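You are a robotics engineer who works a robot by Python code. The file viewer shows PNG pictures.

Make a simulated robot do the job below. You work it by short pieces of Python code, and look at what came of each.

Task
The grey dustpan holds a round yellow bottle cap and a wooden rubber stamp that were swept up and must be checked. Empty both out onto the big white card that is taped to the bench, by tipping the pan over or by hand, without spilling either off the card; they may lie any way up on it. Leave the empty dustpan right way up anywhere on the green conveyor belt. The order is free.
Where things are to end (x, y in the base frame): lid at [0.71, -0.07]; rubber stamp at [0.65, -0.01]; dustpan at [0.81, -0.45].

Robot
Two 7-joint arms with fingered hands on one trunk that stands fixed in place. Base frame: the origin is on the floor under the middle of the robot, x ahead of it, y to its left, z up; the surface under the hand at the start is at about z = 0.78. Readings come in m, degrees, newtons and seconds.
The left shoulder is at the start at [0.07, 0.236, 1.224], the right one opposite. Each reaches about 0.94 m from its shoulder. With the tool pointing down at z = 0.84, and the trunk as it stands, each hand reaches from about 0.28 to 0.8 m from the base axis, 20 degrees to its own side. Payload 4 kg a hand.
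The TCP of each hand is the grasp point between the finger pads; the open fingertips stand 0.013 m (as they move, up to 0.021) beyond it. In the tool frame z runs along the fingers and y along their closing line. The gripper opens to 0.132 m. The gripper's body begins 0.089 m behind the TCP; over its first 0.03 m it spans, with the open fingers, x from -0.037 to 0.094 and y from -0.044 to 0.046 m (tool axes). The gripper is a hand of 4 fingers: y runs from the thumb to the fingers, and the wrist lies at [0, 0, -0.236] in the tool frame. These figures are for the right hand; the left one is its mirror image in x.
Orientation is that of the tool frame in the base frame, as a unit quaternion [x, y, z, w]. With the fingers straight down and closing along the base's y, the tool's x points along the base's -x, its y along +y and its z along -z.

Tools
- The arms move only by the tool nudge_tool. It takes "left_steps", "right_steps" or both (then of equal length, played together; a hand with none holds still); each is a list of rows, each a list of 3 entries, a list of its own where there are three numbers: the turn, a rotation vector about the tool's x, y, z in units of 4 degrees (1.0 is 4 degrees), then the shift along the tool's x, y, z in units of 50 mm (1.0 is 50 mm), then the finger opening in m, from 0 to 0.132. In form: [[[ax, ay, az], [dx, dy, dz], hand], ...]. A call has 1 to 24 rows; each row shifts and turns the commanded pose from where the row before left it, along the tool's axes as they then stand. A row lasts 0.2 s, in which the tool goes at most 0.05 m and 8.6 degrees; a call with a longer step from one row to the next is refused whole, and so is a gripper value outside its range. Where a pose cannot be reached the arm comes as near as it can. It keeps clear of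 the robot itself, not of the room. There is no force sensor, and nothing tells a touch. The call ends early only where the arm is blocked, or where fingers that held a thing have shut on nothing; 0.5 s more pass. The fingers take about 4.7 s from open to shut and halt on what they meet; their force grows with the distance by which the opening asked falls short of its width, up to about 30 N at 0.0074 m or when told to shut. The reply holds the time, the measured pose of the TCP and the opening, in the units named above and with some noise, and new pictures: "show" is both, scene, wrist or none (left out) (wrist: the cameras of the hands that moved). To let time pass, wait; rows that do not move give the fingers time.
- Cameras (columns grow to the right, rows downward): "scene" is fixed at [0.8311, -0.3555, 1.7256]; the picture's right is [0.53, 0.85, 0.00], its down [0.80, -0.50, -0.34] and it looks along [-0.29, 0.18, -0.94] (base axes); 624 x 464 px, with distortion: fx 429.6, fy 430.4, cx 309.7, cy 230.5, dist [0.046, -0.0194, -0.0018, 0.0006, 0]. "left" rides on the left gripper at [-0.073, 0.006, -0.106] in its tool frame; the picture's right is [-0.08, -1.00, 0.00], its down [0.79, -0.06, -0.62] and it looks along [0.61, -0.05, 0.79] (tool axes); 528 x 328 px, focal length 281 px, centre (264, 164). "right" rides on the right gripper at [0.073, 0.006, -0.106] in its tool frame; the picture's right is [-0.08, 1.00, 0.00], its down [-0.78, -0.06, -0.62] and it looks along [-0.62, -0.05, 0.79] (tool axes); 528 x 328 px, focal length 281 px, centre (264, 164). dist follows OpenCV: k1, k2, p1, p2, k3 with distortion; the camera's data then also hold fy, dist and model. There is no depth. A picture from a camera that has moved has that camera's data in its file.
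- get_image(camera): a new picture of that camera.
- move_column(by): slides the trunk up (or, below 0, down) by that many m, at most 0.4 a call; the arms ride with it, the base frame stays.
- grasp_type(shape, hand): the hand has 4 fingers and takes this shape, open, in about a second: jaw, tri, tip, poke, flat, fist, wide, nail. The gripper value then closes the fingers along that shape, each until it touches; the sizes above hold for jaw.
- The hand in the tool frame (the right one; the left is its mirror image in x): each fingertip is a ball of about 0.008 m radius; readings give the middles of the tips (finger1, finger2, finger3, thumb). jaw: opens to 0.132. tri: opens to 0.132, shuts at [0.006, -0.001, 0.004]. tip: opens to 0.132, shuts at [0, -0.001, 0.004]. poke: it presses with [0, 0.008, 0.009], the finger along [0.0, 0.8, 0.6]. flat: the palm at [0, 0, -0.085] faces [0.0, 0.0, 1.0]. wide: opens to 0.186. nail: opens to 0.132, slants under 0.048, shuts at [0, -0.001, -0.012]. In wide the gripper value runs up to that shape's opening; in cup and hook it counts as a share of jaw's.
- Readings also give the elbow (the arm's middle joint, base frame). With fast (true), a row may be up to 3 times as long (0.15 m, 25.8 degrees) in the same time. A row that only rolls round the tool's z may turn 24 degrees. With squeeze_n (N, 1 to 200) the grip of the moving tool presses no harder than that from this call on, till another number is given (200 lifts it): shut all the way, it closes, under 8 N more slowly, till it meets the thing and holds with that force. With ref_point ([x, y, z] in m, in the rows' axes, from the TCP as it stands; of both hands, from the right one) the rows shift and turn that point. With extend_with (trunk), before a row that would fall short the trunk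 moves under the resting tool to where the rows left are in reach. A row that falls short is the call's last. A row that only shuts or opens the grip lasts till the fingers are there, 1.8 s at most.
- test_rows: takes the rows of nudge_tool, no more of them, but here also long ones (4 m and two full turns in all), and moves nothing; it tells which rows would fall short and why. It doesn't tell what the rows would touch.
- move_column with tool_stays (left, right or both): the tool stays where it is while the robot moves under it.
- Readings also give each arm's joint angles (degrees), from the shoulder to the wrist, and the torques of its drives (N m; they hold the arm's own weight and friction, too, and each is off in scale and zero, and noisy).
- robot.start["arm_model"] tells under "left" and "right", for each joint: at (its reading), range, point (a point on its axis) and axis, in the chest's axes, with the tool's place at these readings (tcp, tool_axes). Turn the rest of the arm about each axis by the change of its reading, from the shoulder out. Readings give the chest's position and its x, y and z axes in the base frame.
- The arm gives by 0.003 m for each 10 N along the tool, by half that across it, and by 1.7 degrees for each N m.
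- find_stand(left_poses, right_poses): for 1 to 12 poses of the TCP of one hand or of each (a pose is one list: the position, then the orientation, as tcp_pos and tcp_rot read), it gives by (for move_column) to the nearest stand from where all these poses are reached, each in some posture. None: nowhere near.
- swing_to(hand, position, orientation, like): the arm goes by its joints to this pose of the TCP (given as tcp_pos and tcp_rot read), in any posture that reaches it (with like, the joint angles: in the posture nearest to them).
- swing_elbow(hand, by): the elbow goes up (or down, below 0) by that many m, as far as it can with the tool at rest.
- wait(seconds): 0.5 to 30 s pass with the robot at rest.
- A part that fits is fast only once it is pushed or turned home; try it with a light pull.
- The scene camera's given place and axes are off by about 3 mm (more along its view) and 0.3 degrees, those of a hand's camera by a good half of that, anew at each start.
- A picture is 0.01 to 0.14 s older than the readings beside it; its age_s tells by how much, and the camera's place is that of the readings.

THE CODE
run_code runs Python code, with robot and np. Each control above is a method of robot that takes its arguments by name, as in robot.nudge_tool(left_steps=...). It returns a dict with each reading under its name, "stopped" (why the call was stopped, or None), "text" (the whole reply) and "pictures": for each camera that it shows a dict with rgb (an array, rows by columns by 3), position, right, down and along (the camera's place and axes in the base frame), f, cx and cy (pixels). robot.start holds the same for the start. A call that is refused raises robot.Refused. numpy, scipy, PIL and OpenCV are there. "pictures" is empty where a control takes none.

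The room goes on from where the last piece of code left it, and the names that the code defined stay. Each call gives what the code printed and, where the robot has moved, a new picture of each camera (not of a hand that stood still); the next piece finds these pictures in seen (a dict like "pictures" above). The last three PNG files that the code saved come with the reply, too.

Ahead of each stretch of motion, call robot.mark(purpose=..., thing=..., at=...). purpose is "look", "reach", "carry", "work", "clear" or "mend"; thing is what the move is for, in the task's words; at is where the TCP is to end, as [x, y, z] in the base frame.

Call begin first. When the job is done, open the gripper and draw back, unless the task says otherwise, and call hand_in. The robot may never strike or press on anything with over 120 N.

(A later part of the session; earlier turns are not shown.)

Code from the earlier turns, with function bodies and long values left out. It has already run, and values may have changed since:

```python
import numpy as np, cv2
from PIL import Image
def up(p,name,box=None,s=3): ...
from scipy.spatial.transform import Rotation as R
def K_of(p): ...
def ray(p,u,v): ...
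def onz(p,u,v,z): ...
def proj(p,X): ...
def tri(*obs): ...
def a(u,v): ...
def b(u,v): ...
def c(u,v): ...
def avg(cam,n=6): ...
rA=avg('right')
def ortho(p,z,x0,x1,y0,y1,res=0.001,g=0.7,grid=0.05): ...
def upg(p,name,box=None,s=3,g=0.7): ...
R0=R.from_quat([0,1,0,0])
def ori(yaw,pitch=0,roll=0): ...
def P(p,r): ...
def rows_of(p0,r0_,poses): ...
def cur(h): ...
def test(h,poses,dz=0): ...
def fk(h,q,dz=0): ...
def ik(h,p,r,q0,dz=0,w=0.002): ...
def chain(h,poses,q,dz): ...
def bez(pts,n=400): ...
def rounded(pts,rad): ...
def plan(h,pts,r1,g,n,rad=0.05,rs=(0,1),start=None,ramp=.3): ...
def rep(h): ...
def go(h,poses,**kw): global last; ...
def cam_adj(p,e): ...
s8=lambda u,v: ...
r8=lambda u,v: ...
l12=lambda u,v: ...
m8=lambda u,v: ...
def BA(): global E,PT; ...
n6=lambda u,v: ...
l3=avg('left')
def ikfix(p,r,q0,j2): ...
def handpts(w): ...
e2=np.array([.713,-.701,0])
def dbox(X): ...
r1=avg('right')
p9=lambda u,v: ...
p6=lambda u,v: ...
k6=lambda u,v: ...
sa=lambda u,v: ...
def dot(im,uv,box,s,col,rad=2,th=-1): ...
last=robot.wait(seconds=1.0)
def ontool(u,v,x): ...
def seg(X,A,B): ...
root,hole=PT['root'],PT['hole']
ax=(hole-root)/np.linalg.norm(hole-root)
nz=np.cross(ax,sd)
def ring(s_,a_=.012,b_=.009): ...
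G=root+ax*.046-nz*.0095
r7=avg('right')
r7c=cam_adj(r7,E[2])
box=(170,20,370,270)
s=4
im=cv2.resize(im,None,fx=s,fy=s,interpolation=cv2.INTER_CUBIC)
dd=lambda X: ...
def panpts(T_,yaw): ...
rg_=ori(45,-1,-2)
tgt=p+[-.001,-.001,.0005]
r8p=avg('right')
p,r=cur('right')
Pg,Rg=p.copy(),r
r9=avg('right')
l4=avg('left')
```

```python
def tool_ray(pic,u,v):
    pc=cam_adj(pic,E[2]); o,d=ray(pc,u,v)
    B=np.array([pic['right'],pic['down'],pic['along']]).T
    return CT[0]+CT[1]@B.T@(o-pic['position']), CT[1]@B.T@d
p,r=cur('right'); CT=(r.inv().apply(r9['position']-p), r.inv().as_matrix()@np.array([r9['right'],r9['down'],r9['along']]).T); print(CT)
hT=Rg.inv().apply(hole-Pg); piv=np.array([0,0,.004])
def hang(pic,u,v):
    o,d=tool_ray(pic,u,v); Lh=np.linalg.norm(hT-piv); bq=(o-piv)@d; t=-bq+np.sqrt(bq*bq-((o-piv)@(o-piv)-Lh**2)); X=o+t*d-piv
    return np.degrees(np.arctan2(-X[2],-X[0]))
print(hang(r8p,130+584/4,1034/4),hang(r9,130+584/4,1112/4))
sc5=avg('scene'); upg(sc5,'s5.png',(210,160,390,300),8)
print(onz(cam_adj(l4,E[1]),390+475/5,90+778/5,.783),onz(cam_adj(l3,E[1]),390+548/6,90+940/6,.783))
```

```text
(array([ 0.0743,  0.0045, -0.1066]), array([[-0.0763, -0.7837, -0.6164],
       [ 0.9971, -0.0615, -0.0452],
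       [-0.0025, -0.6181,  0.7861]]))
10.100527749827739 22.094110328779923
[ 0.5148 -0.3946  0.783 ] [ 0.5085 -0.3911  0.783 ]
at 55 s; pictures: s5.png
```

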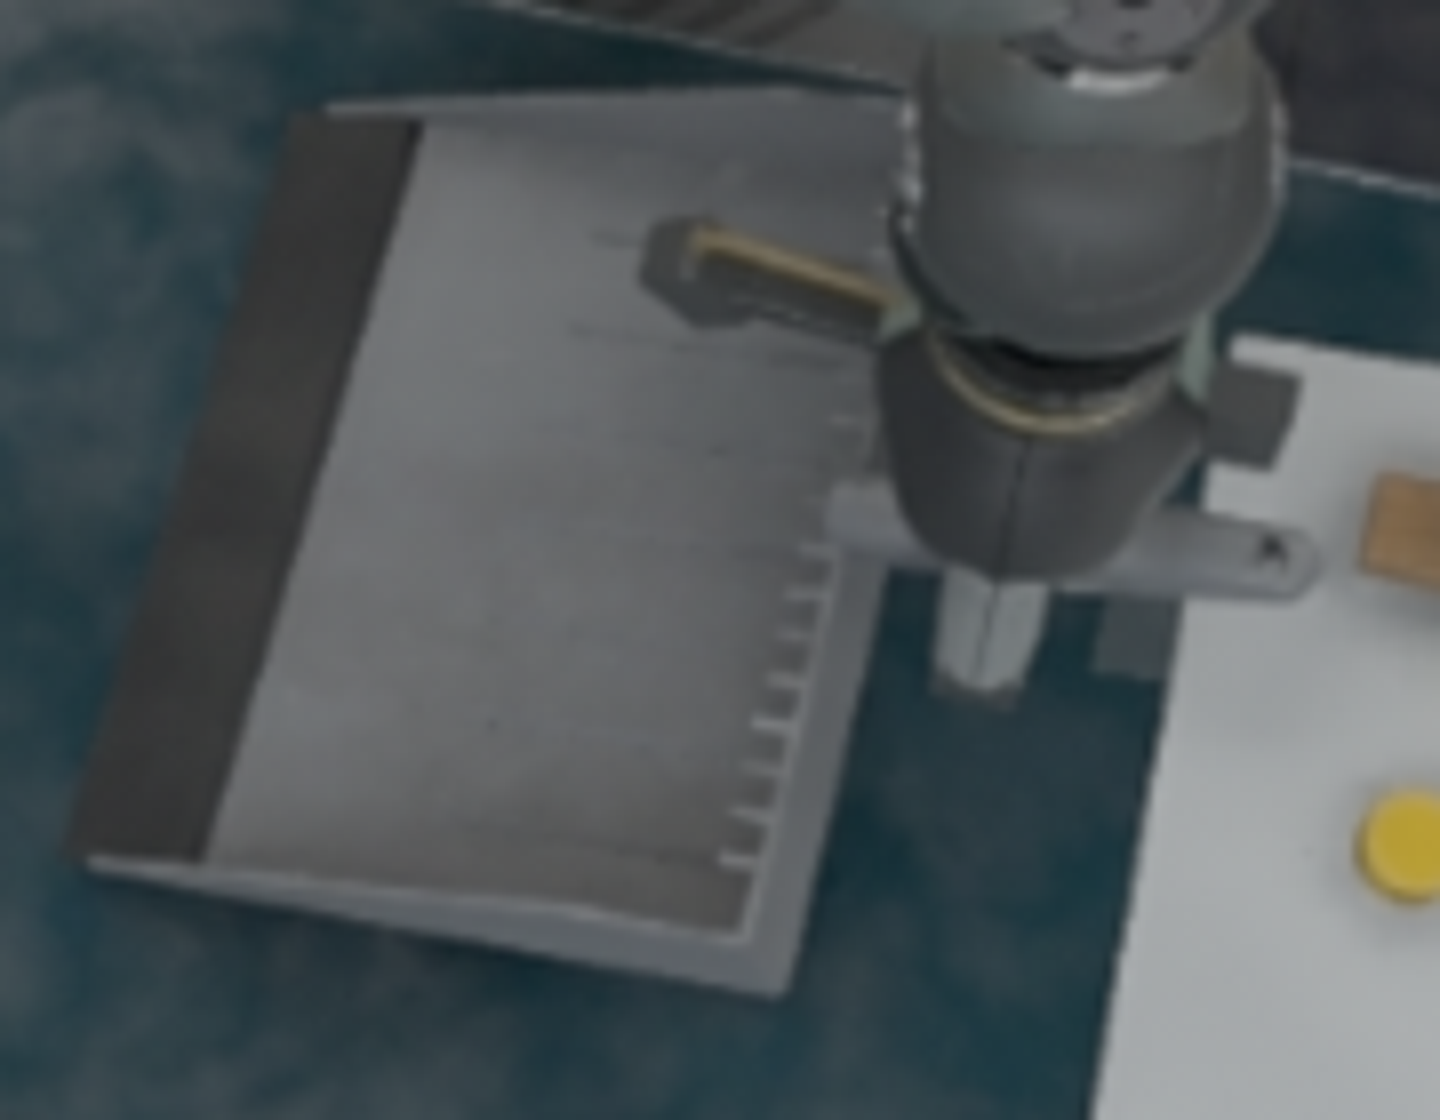

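```python
p,r=cur('right')
robot.mark(purpose='mend',thing='grey dustpan',at=p.tolist())
go('right',[(p,r,0.0)],squeeze_n=200)
print(last['text'])
r10=avg('right'); upg(r10,'g4.png',(130,20,430,300),4,.6)
```

```text
right t 55.1 stopped None [ 0.5965 -0.1435  0.8762] z [-0.0361  0.0089 -0.9993] y [-0.7043  0.7092  0.0318] w 0.0194 
 q [103.4, 19.9, -120.2, 80.1, -67.2, 18.6, 15.3] 
 tq [22.87, -0.02, 8.02, -2.29, -0.13, 0.0, 0.17] 
 tips [[0.0231, 0.0166, 0.0045], [-0.0003, 0.0166, 0.0042], [-0.0226, 0.016, 0.0041], [0.0004, -0.0169, 0.0032]]
clock: 55.1
left_tcp_pos: [0.44, 0.2384, 1.041]
left_tcp_rot: [-0.382, 0.924, 0.0, 0.0]
left_grip_width: 0.0397
left_shape: jaw
left_fingertips: [[-0.0228, 0.0283, 0.005], [-0.0002, 0.0277, 0.0045], [0.0233, 0.0282, 0.005], [0.0002, -0.0289, 0.0025]]
left_joint angles: [137.5, 45.3, -124.8, 124.2, -73.3, 26.8, -62.2]
left_joint torques: [15.74, -4.77, 7.38, -3.39, -0.01, 0.12, -0.08]
left_elbow: [0.2631, 0.4641, 1.4051]
right_tcp_pos: [0.5965, -0.1435, 0.8762]
right_tcp_rot: [-0.381, 0.924, 0.011, -0.015]
right_grip_width: 0.0194
right_shape: jaw
right_fingertips: [[0.0231, 0.0166, 0.0045], [-0.0003, 0.0166, 0.0042], [-0.0226, 0.016, 0.0041], [0.0004, -0.0169, 0.0032]]
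right_joint angles: [103.4, 19.9, -120.2, 80.1, -67.2, 18.6, 15.3]
right_joint torques: [22.87, -0.02, 8.02, -2.29, -0.13, 0.0, 0.17]
right_elbow: [0.4009, -0.3284, 1.2852]
right joints allow a turn about the tool's z of: [160.0, -200.0]
trunk travel left (down, up): [-0.703, 0.237]
chest position: [0.0036, 0.0001, 1.2238]
chest axes: [[1.0, 0.0, -0.004], [0.0, 1.0, -0.0004], [0.004, 0.0004, 1.0]]
at 55 s; pictures: scene, g4.png
```

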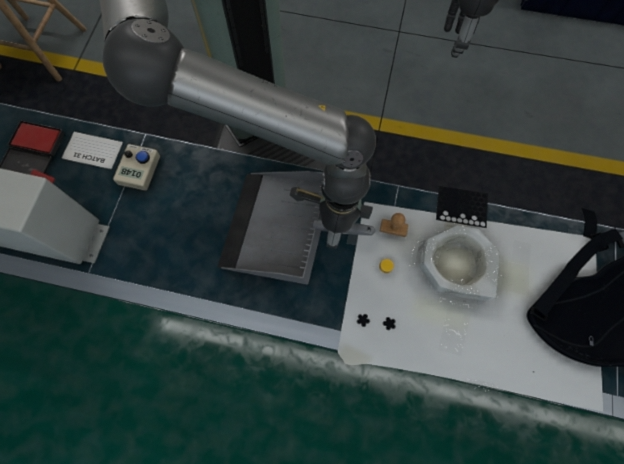

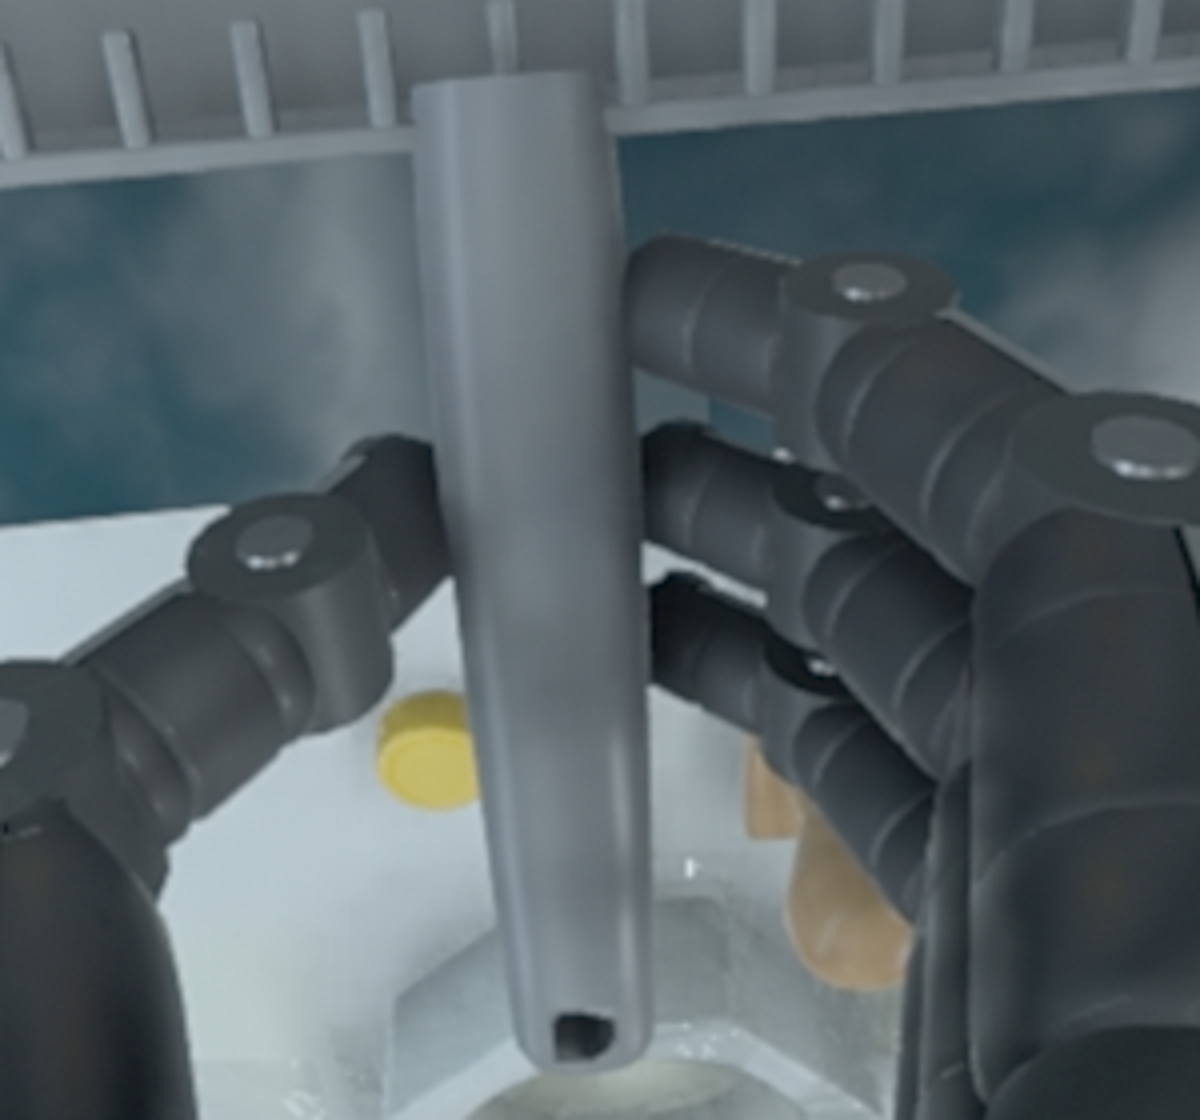

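```python
p,r=cur('right')
robot.mark(purpose='carry',thing='grey dustpan',at=[.70,-.46,.826])
go('right',plan('right',[p+[0,-.001,0]],ori(45,7,-2),0.0,4))
r11=avg('right'); upg(r11,'g5.png',(130,40,430,320),4,.6)
l5=avg('left'); upg(l5,'g6.png',(390,90,528,300),5)
```

```text
right t 56.8 stopped None [ 0.5975 -0.1466  0.876 ] z [-0.1089 -0.0605 -0.9922] y [-0.7085  0.7049  0.0347] w 0.0194 
 q [103.0, 13.8, -122.7, 72.2, -71.8, 24.2, 11.7] 
 tq [23.29, 1.08, 6.75, -3.07, -0.43, 0.13, 0.09] 
 tips [[0.0231, 0.0166, 0.0045], [-0.0003, 0.0166, 0.0042], [-0.0226, 0.016, 0.0041], [-0.0001, -0.0172, 0.0022]]
at 57 s; pictures: scene, right, g5.png, g6.png
```

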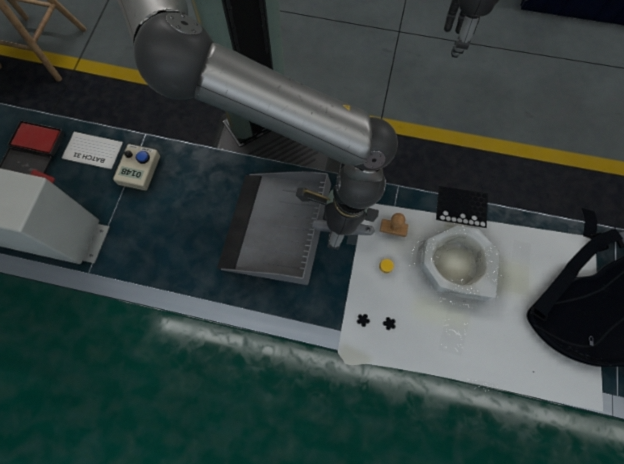

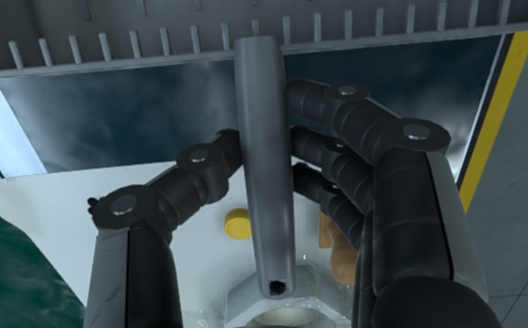

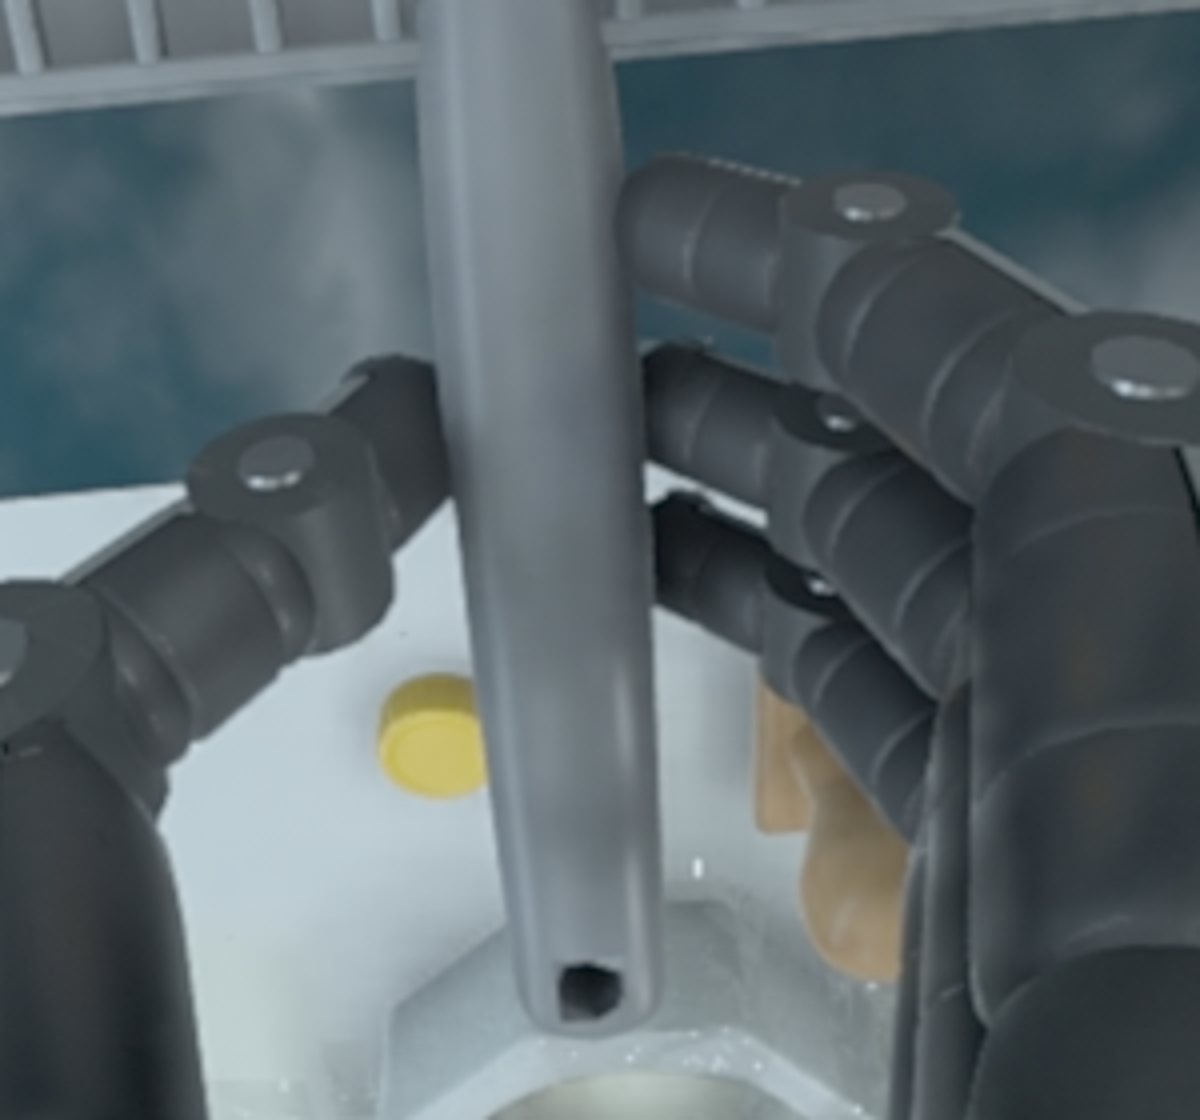

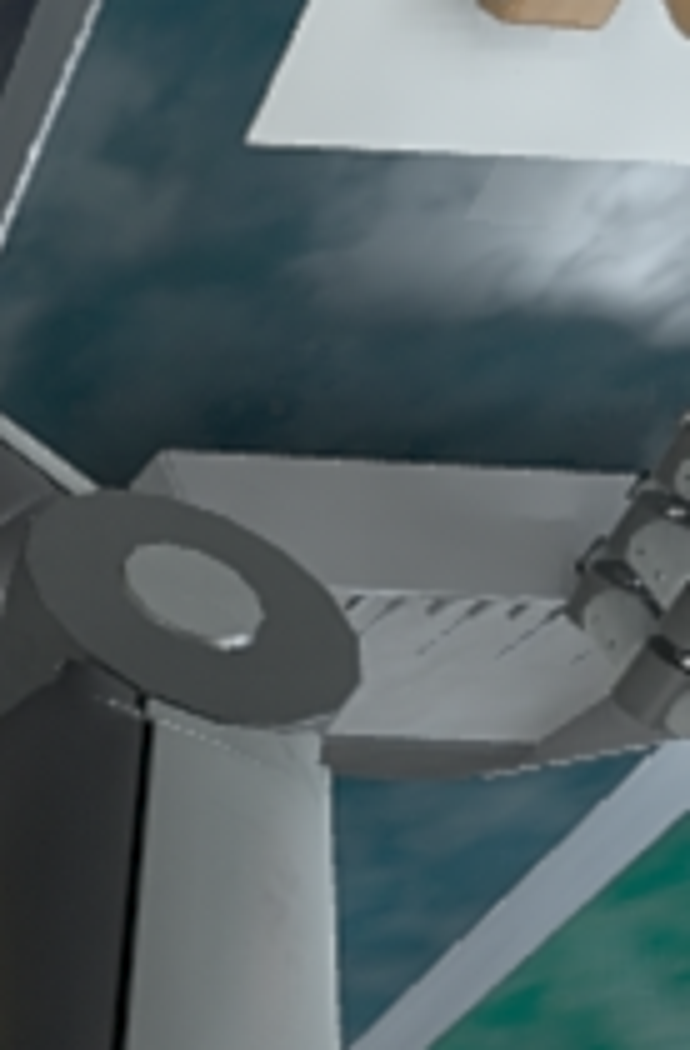

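```python
axis=lambda s_: root+ax*s_-nz*.009
def tcp_for(pv,rr): return np.array(pv)-rr.apply([0,-.0005,.0038])
pv0=axis(.017)+nz*.002+[-.0005,-.0015,0]; print(pv0)
u45=np.array([.707,.707,0])
def route(pit,yawF,pvF):
    W=[(Pg,ori(45,18,-2)),(tcp_for(pv0,ori(45,pit)),ori(45,pit))]
    for pv,y_,p_ in((pv0-.035*u45+[0,0,.10],45,pit+5),([.58,-.26,.92],80,50),([.65,-.37,.91],(80+yawF)/2,57),(np.r_[pvF,.89],yawF,57),(np.r_[pvF,.822],yawF,57)):
        W.append((tcp_for(pv,ori(y_,p_)),ori(y_,p_)))
    return W
for pit in(30,35,40):
  for yawF,pvF in((135,[.78,-.42]),(150,[.755,-.445]),(170,[.725,-.472])):
    print(pit,yawF,test('right',route(pit,yawF,pvF))[:170])
chain('right',route(35,170,[.725,-.472]),np.array(last['right_joint angles']),0)
```

```text
[ 0.5769 -0.1584  0.8223]
30 135 right hand would fall short: row 2, 3, 4, 5 (row 2: joint 3, 5 at its end (1 is at the shoulder); short by 0.012 m and 6.0 degrees; another posture of the arm reaches the
30 150 right hand would fall short: row 2, 3, 4, 5 (row 2: joint 3, 5 at its end (1 is at the shoulder); short by 0.012 m and 6.0 degrees; another posture of the arm reaches the
30 170 right hand would fall short: row 2, 3, 4, 5 (row 2: joint 3, 5 at its end (1 is at the shoulder); short by 0.012 m and 6.0 degrees; another posture of the arm reaches the
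35 135 right hand would fall short: row 2, 3, 4, 5 (row 2: joint 3, 5 at its end (1 is at the shoulder); short by 0.018 m and 13.0 degrees; another posture of the arm reaches th
35 150 right hand would fall short: row 2, 3, 4, 5 (row 2: joint 3, 5 at its end (1 is at the shoulder); short by 0.018 m and 13.0 degrees; another posture of the arm reaches th
35 170 right hand would fall short: row 2, 3, 4, 5 (row 2: joint 3, 5 at its end (1 is at the shoulder); short by 0.018 m and 13.0 degrees; another posture of the arm reaches th
40 135 right hand would fall short: row 2, 3, 4, 5 (row 2: joint 3, 5 at its end (1 is at the shoulder); short by 0.02 m and 18.0 degrees; another posture of the arm reaches the
40 150 right hand would fall short: row 2, 3, 4, 5 (row 2: joint 3, 5 at its end (1 is at the shoulder); short by 0.02 m and 18.0 degrees; another posture of the arm reaches the
40 170 right hand would fall short: row 2, 3, 4, 5 (row 2: joint 3, 5 at its end (1 is at the shoulder); short by 0.02 m and 18.0 degrees; another posture of the arm reaches the
   [ 0.596  -0.139   0.8253] [  96.   -5. -142.   49.  -71.   43.    7.] 0.0 [ 0.4153 -0.1844  1.2374]
   [ 0.5781 -0.1565  0.8254] [  92.  -12. -147.   42.  -84.   44.   -3.] 0.0118 [ 0.4079 -0.1479  1.2094]
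   [ 0.5535 -0.1811  0.9252] [ 109.   -7. -147.   63.  -84.   49.    2.] 0.0129 [ 0.4031 -0.1741  1.3089]
   [ 0.58   -0.257   0.9224] [ 109.   -5. -147.   75.  -84.   23.  -19.] 0.0068 [ 0.4041 -0.1861  1.3128]
   [ 0.6478 -0.3677  0.9121] [ 107.   16. -143.   92.  -79.  -29.  -45.] 0.0 [ 0.4031 -0.3106  1.2971]
   [ 0.7218 -0.4719  0.8921] [  82.   67. -109.   91.  -10.  -30. -163.] 0.0 [ 0.2293 -0.5443  1.1915]
   [ 0.7218 -0.4719  0.8241] [  77.   62. -115.   84.    0.  -28. -163.] 0.0 [ 0.2524 -0.5278  1.1679]
at 57 s; pictures: scene
```

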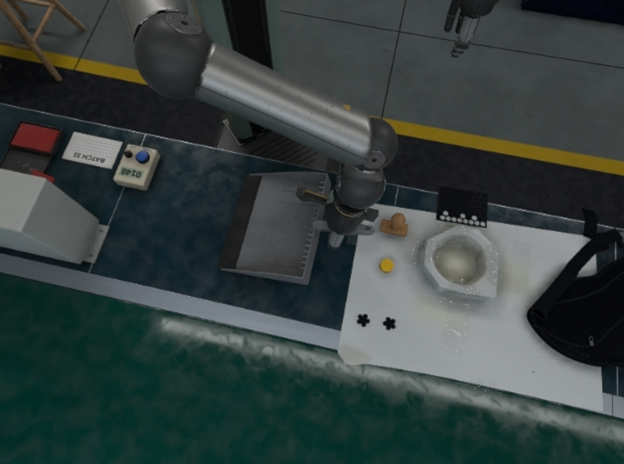

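```python
def orh(yaw,pit,roll=0): # roll about the handle's horizontal direction
    return R.from_euler('z',yaw,degrees=True)*R0*R.from_euler('x',roll,degrees=True)*R.from_euler('y',pit,degrees=True)
pv0=axis(.018)+nz*.003+[-.0005,-.0015,0]
for roll in(-2,-6,-10):
  for pit in(24,27,30,33):
    rr=orh(45,pit,roll)
    print(roll,pit,test('right',[(Pg,ori(45,18,-2)),(tcp_for(pv0,rr),rr),(tcp_for(pv0-.02*u45+[0,0,.06],rr),rr),(tcp_for(pv0-.055*u45+[0,0,.14],rr),rr)])[:130])
qq=np.array([100,0,-140,60,-75,40,0.])
for pv,y_ in(([.53,-.21,.99],45),([.55,-.26,.99],70),([.58,-.31,.99],95),([.62,-.37,.98],120),([.68,-.43,.95],140),([.74,-.45,.9],155)):
    out=[]
    for pit in(15,20,25,30,35,45,57):
        q,e=ik('right',np.array(pv),orh(y_,pit),qq); out.append(round(e,3))
    print(pv,y_,np.array(out),q.round(0))
```

```text
-2 24 every row is in reach
-2 27 right hand would fall short: row 2 (row 2: joint 3, 5 at its end (1 is at the shoulder); short by 0.005 m and 2.0 degrees; another
-2 30 right hand would fall short: row 2, 3 (row 2: joint 3, 5 at its end (1 is at the shoulder); short by 0.012 m and 6.0 degrees; anot
-2 33 right hand would fall short: row 2, 3, 4 (row 2: joint 3, 5 at its end (1 is at the shoulder); short by 0.017 m and 11.0 degrees; 
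-6 24 every row is in reach
-6 27 right hand would fall short: row 2, 3 (row 2: joint 3, 5 at its end (1 is at the shoulder); short by 0.01 m and 4.0 degrees; anoth
-6 30 right hand would fall short: row 2, 3, 4 (row 2: joint 3, 5 at its end (1 is at the shoulder); short by 0.015 m and 8.0 degrees; t
-6 33 right hand would fall short: row 2, 3, 4 (row 2: joint 3, 5 at its end (1 is at the shoulder); short by 0.018 m and 11.0 degrees; 
-10 24 right hand would fall short: row 2 (row 2: joint 3, 5 at its end (1 is at the shoulder); short by 0.008 m and 4.0 degrees; another
-10 27 right hand would fall short: row 2, 3, 4 (row 2: joint 3, 5 at its end (1 is at the shoulder); short by 0.011 m and 7.0 degrees; a
-10 30 right hand would fall short: row 2, 3, 4 (row 2: joint 3, 5 at its end (1 is at the shoulder); short by 0.017 m and 10.0 degrees; 
-10 33 right hand would fall short: row 2, 3, 4 (row 2: joint 3, 5 at its end (1 is at the shoulder); short by 0.018 m and 13.0 degrees; 
[0.53, -0.21, 0.99] 45 [0.    0.    0.    0.    0.005 0.018 0.032] [ 120.   -5. -147.   80.  -84.   50.    5.]
[0.55, -0.26, 0.99] 70 [0.    0.    0.    0.    0.    0.008 0.018] [ 121.   -5. -147.   87.  -84.   31.  -10.]
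[0.58, -0.31, 0.99] 95 [0.    0.    0.    0.    0.    0.    0.004] [ 120.    0. -147.   92.  -84.   11.  -24.]
[0.62, -0.37, 0.98] 120 [0. 0. 0. 0. 0. 0. 0.] [ 118.   13. -147.  100.  -81.  -17.  -38.]
[0.68, -0.43, 0.95] 140 [0. 0. 0. 0. 0. 0. 0.] [  90.   51. -102.   97.  -71.  -58.  -98.]
[0.74, -0.45, 0.9] 155 [0. 0. 0. 0. 0. 0. 0.] [  84.   57. -106.   89.  -26.  -47. -143.]
at 57 s; pictures: scene
```

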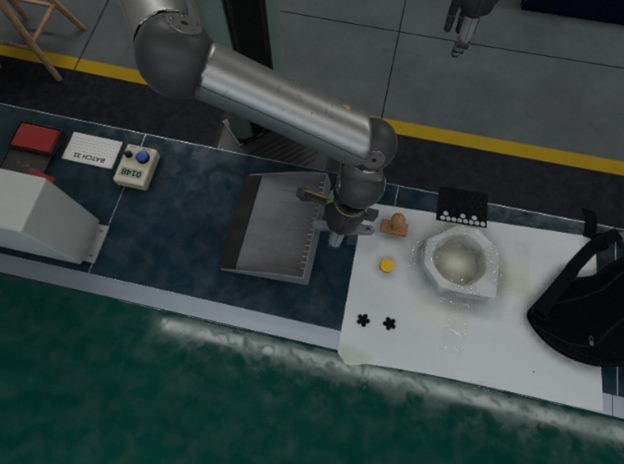

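```python
rr=orh(45,20,-1.5); tgt=[.6005,-.1425,.8255]
robot.mark(purpose='mend',thing='grey dustpan',at=tgt)
ps=plan('right',[tgt],rr,0.0,7)
go('right',ps+[(ps[-1][0],rr,.034)])
r12=avg('right'); upg(r12,'g7.png',(130,20,430,320),4,.6)
sc6=avg('scene'); upg(sc6,'s6.png',(210,160,390,300),8)
```

```text
right t 60.1 stopped None [ 0.6005 -0.1405  0.8259] z [-0.2626 -0.2249 -0.9383] y [-0.7071  0.7066  0.0286] w 0.0339 
 q [94.1, -8.3, -144.2, 42.6, -75.6, 45.4, 1.1] 
 tq [23.62, 0.94, 2.56, -4.52, -0.61, -0.01, 0.16] 
 tips [[0.0232, 0.0249, 0.0055], [-0.0001, 0.0253, 0.0051], [-0.023, 0.0251, 0.0043], [0.0, -0.0264, 0.0042]]
at 60 s; pictures: scene, right, g7.png, s6.png
```

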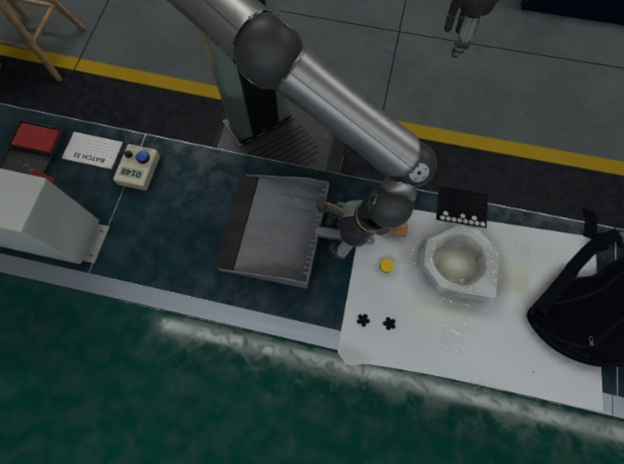

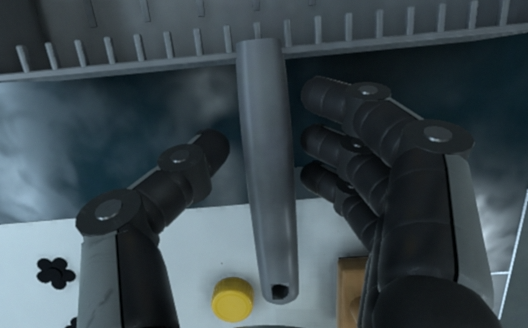

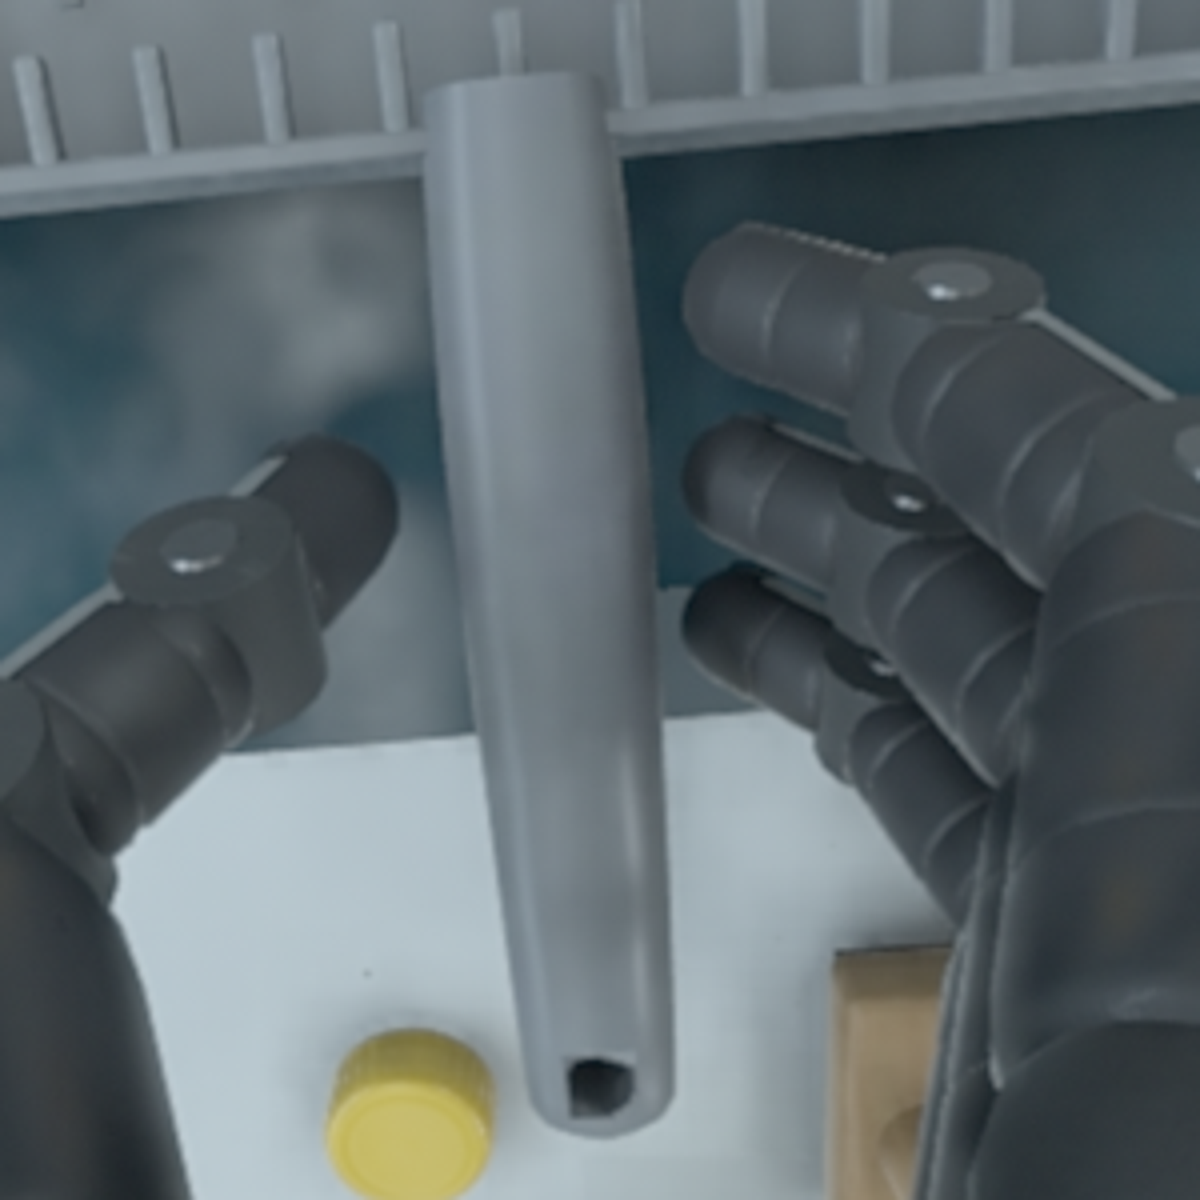

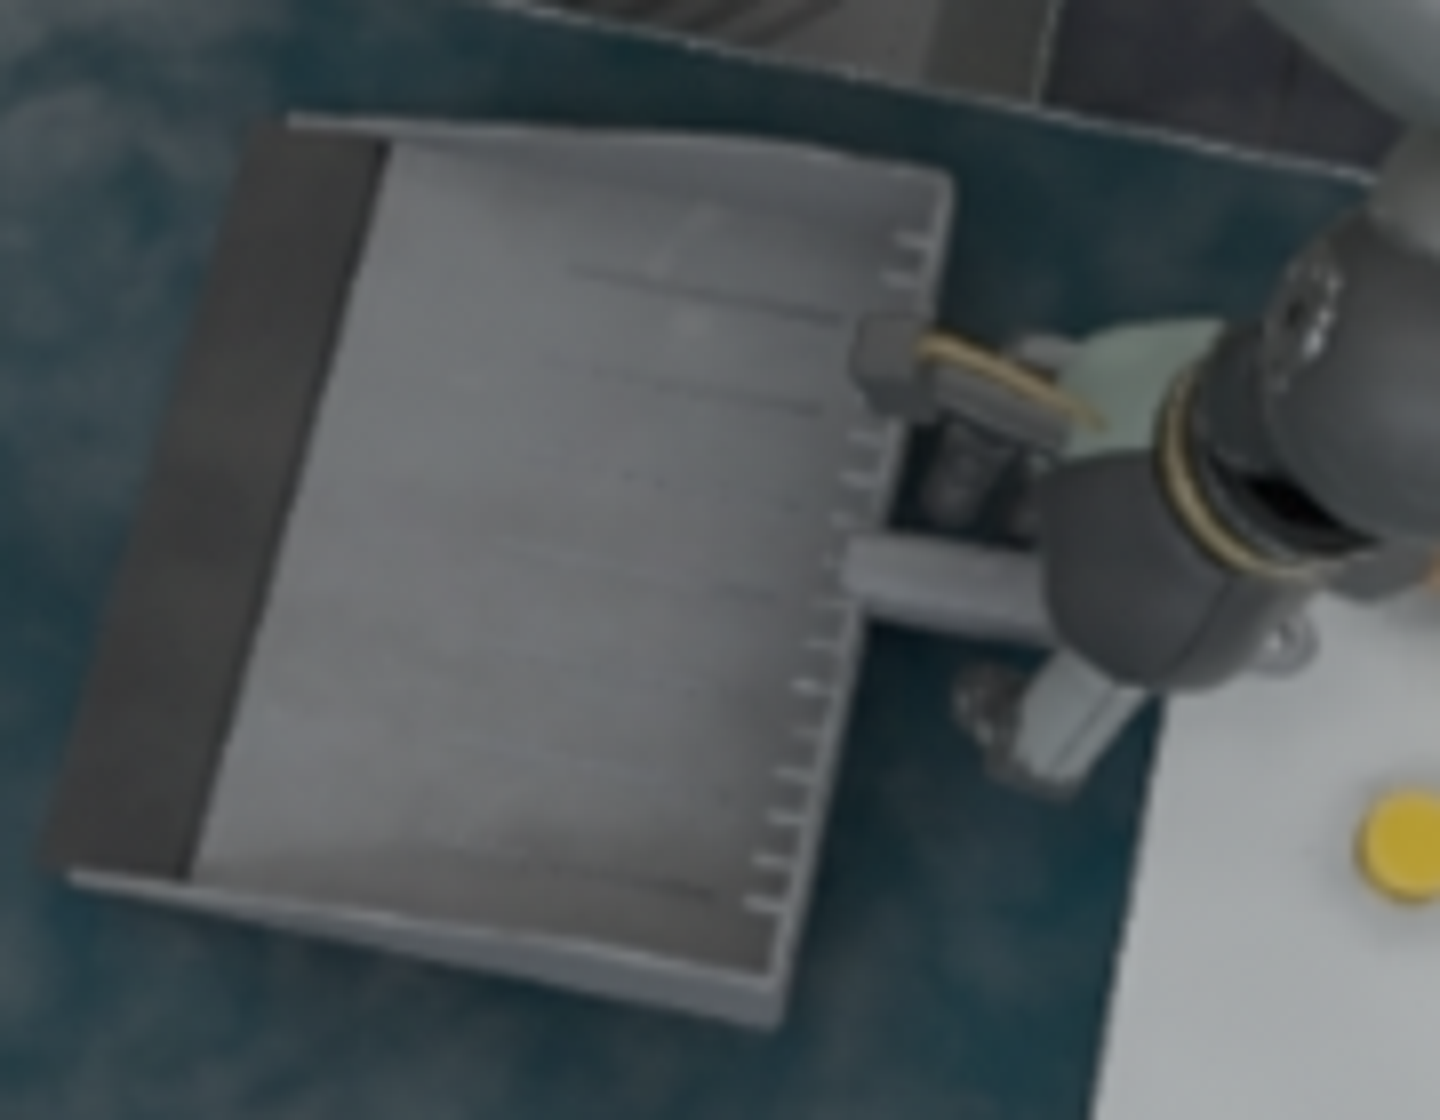

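```python
r12c=cam_adj(r12,E[2]); scc=cam_adj(sc6,E[0])
g4=lambda u,v:(130+u/4-.5,20+v/4-.5)
print(tri((r12c,*g4(512,77)),(scc,*s8(851,564)[1:])),tri((r12c,*g4(601,1086)),(scc,*s8(1275,636)[1:])))
root2=onz(r12c,*g4(512,77),root[2]); hole2=onz(r12c,*g4(601,1086),hole[2]); print(root2,hole2,np.linalg.norm(hole2-root2))
print('end',(onz(r12c,*g4(604,1137),.835)-root2)@ax,'wall',(onz(r12c,*g4(415,157),.8245)-root2)@ax,(onz(r12c,*g4(415,132),.8245)-root2)@ax)
root=root2; ax=(hole2-root2)/np.linalg.norm(hole2-root2); yw=np.degrees(np.arctan2(ax[1],ax[0])); print(yw)
pv0=axis(.019)+nz*.003; rr=orh(44.3,24.5,-1)
tgt=tcp_for(pv0,rr); print(tgt,test('right',[(tgt,rr)]))
robot.mark(purpose='mend',thing='grey dustpan',at=tgt.tolist())
p,r=cur('right')
go('right',plan('right',[p+(tgt-p)*.35+[0,0,.003],tgt],rr,.034,6,rs=(0,.5)))
r13=avg('right'); upg(r13,'g8.png',(130,60,430,328),4,.6)
```

```text
(array([ 0.5656, -0.1721,  0.8234]), [0.0013, 0.0013]) (array([ 0.649 , -0.0865,  0.8351]), [0.0004, 0.0004])
[ 0.5649 -0.1725  0.8277] [ 0.6468 -0.0883  0.8385] 0.1179162277832144
end 0.1289292268364795 wall 0.006378604801833628 0.003907852907645008
45.80196158714003
[ 0.5793 -0.1571  0.8269] every row is in reach
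right t 62.0 stopped None [ 0.5798 -0.1558  0.8266] z [-0.3012 -0.2668 -0.9155] y [-0.6968  0.717   0.0203] w 0.0338 
 q [94.3, -6.7, -141.8, 46.1, -79.6, 42.3, 0.8] 
 tq [23.83, 0.77, 2.56, -4.03, -1.02, 0.04, 0.08] 
 tips [[0.0232, 0.0249, 0.0055], [-0.0001, 0.0253, 0.0051], [-0.023, 0.0251, 0.0043], [0.0, -0.0264, 0.0042]]
at 62 s; pictures: scene, right, g8.png
```

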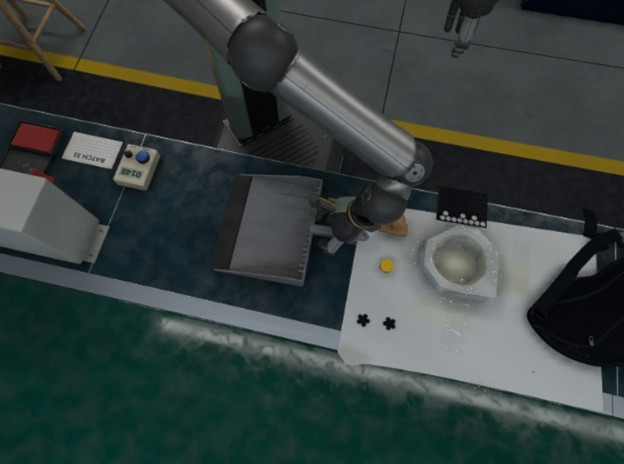

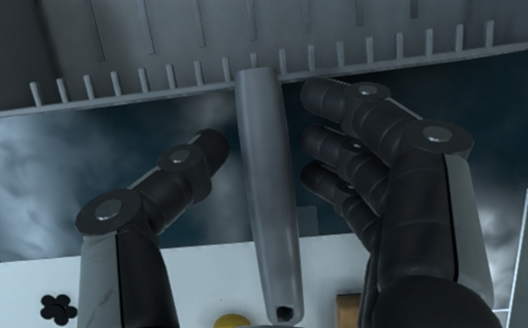

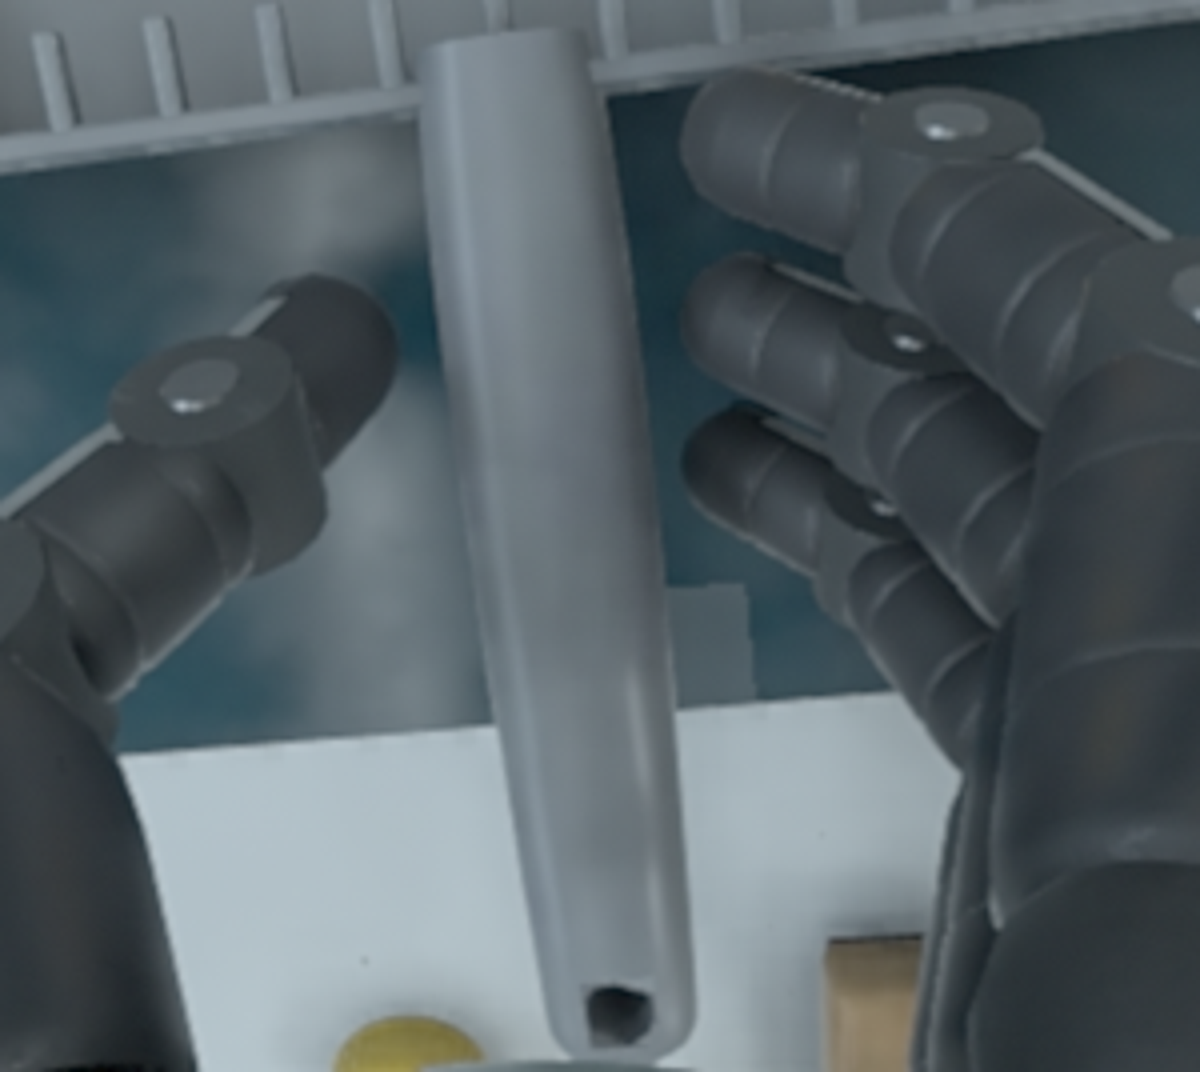

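```python
sc7=avg('scene'); upg(sc7,'s7.png',(210,160,390,300),8)
r13c=cam_adj(r13,E[2]); g4=lambda u,v:(130+u/4-.5,60+v/4-.5)
root2=onz(r13c,*g4(502,34),.8277); hole2=onz(r13c,*g4(619,1015),.8385); print(root2,hole2,np.linalg.norm(hole2-root2))
root=root2; ax=(hole2-root2)/np.linalg.norm(hole2-root2); yw=np.degrees(np.arctan2(ax[1],ax[0])); print(yw)
uh=np.r_[ax[:2],0]/np.linalg.norm(ax[:2]); sd=np.array([-uh[1],uh[0],0])
p,r=cur('right')
for t in last['right_fingertips']:
    X=p+r.apply(t); print('s %.4f side %.4f z %.4f'%((X-root)@uh,(X-root)@sd,X[2]))
l6=avg('left'); upg(l6,'g9.png',(410,150,528,260),9,.6)
print(proj(cam_adj(l6,E[1]),[p+r.apply(t) for t in last['right_fingertips']]))
```

```text
[ 0.5529 -0.1795  0.8277] [ 0.6317 -0.0943  0.8385] 0.11655869385655292
47.21272497074893
s 0.0136 side 0.0224 z 0.8314
s 0.0351 side 0.0218 z 0.8224
s 0.0563 side 0.0207 z 0.8139
s 0.0326 side -0.0298 z 0.8222
[[481.6488 193.8351]
 [485.6222 179.5635]
 [490.2339 165.2257]
 [517.7077 181.6058]]
at 62 s; pictures: s7.png, g9.png
```

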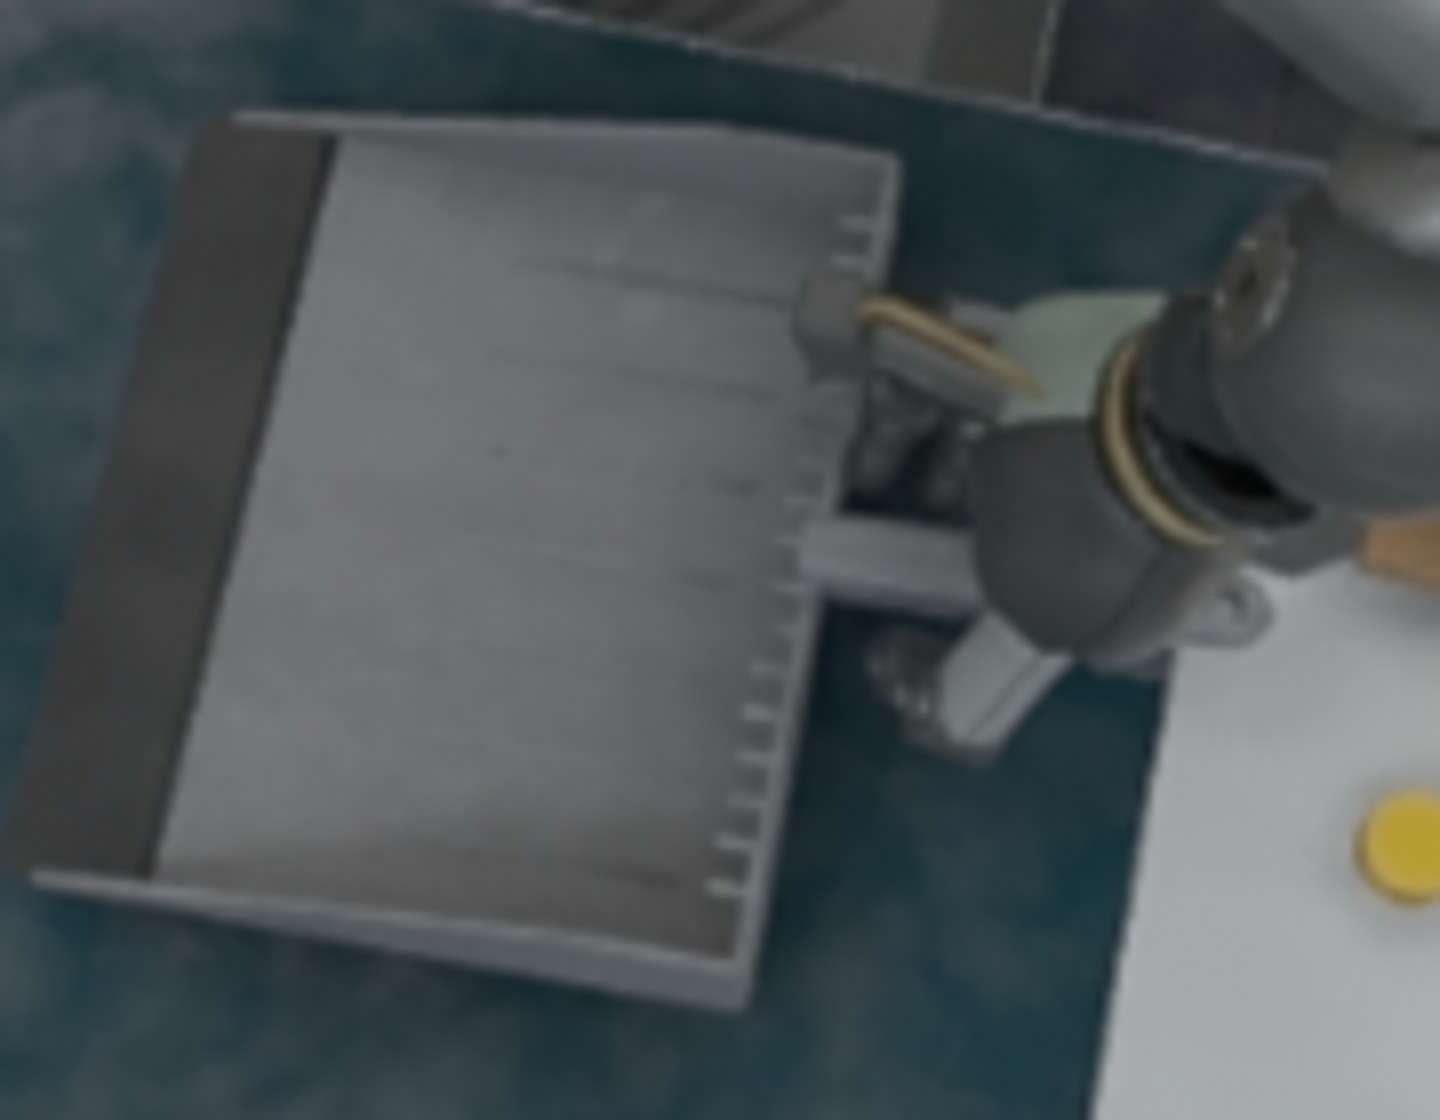

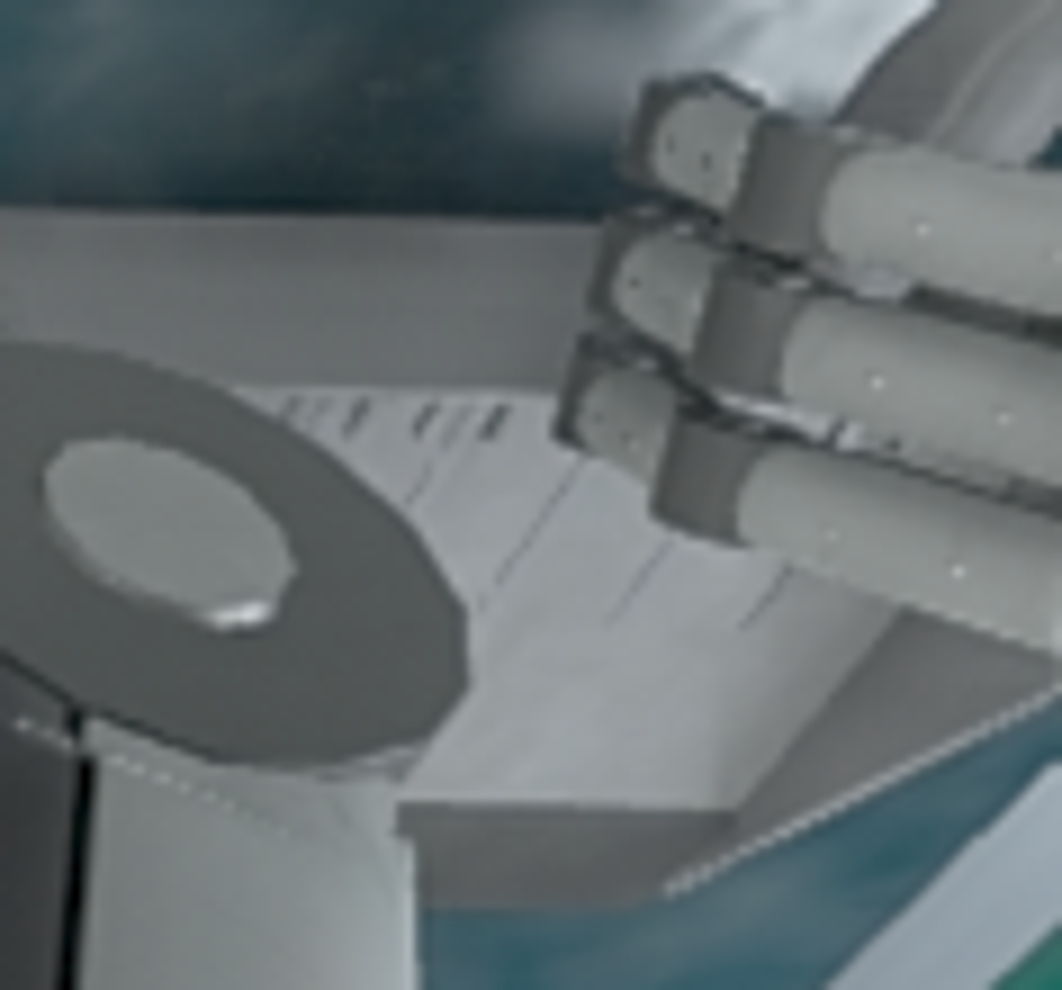

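```python
r1c=cam_adj(r1,E[2]); g7=lambda u,v:(130+u/4-.5,20+v/4-.5)
for z in(.82,.824,.828,.832):
    print(z,np.linalg.norm(onz(r1c,*p6(468,218)[1:],z)-onz(r1c,*p6(1031,153)[1:],z)),np.linalg.norm(onz(r12c,*g7(45,163),z)-onz(r12c,*g7(1120,58),z)),
      np.linalg.norm(onz(cam_adj(rA,E[2]),*r8(778,518)[1:],z)-onz(cam_adj(rA,E[2]),*r8(1333,66)[1:],z))*9/6)
l3c=cam_adj(l3,E[1]); Bm=onz(l3c,*k6(105,450)[1:],.779); o,d=ray(l3c,*k6(180,562)[1:]); t=(Bm-o)[:2]@d[:2]/(d[:2]@d[:2]); print(Bm,o+t*d)
for pit in(26,28,30):
  for roll in(-1,2):
    rr=orh(45,pit,roll); print(pit,roll,test('right',[(tcp_for(axis(.019)+nz*.006,rr),rr)])[:120])
```

```text
0.82 0.11520291930260926 0.11825178892304482 0.1155345167936317
0.824 0.11351859073092058 0.11469822859735493 0.11414998855567897
0.828 0.11183426215923177 0.1111446682716651 0.11276546031772629
0.832 0.110149933587543 0.10759110794597539 0.11138093207977351
[ 0.481  -0.0776  0.779 ] [ 0.4814 -0.0776  0.8256]
26 -1 every row is in reach
26 2 every row is in reach
28 -1 every row is in reach
28 2 every row is in reach
30 -1 right hand would fall short: row 1 (row 1: joint 3, 5 at its end (1 is at the shoulder); short by 0.004 m and 2.0 degree
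30 2 every row is in reach
at 62 s; pictures: scene
```

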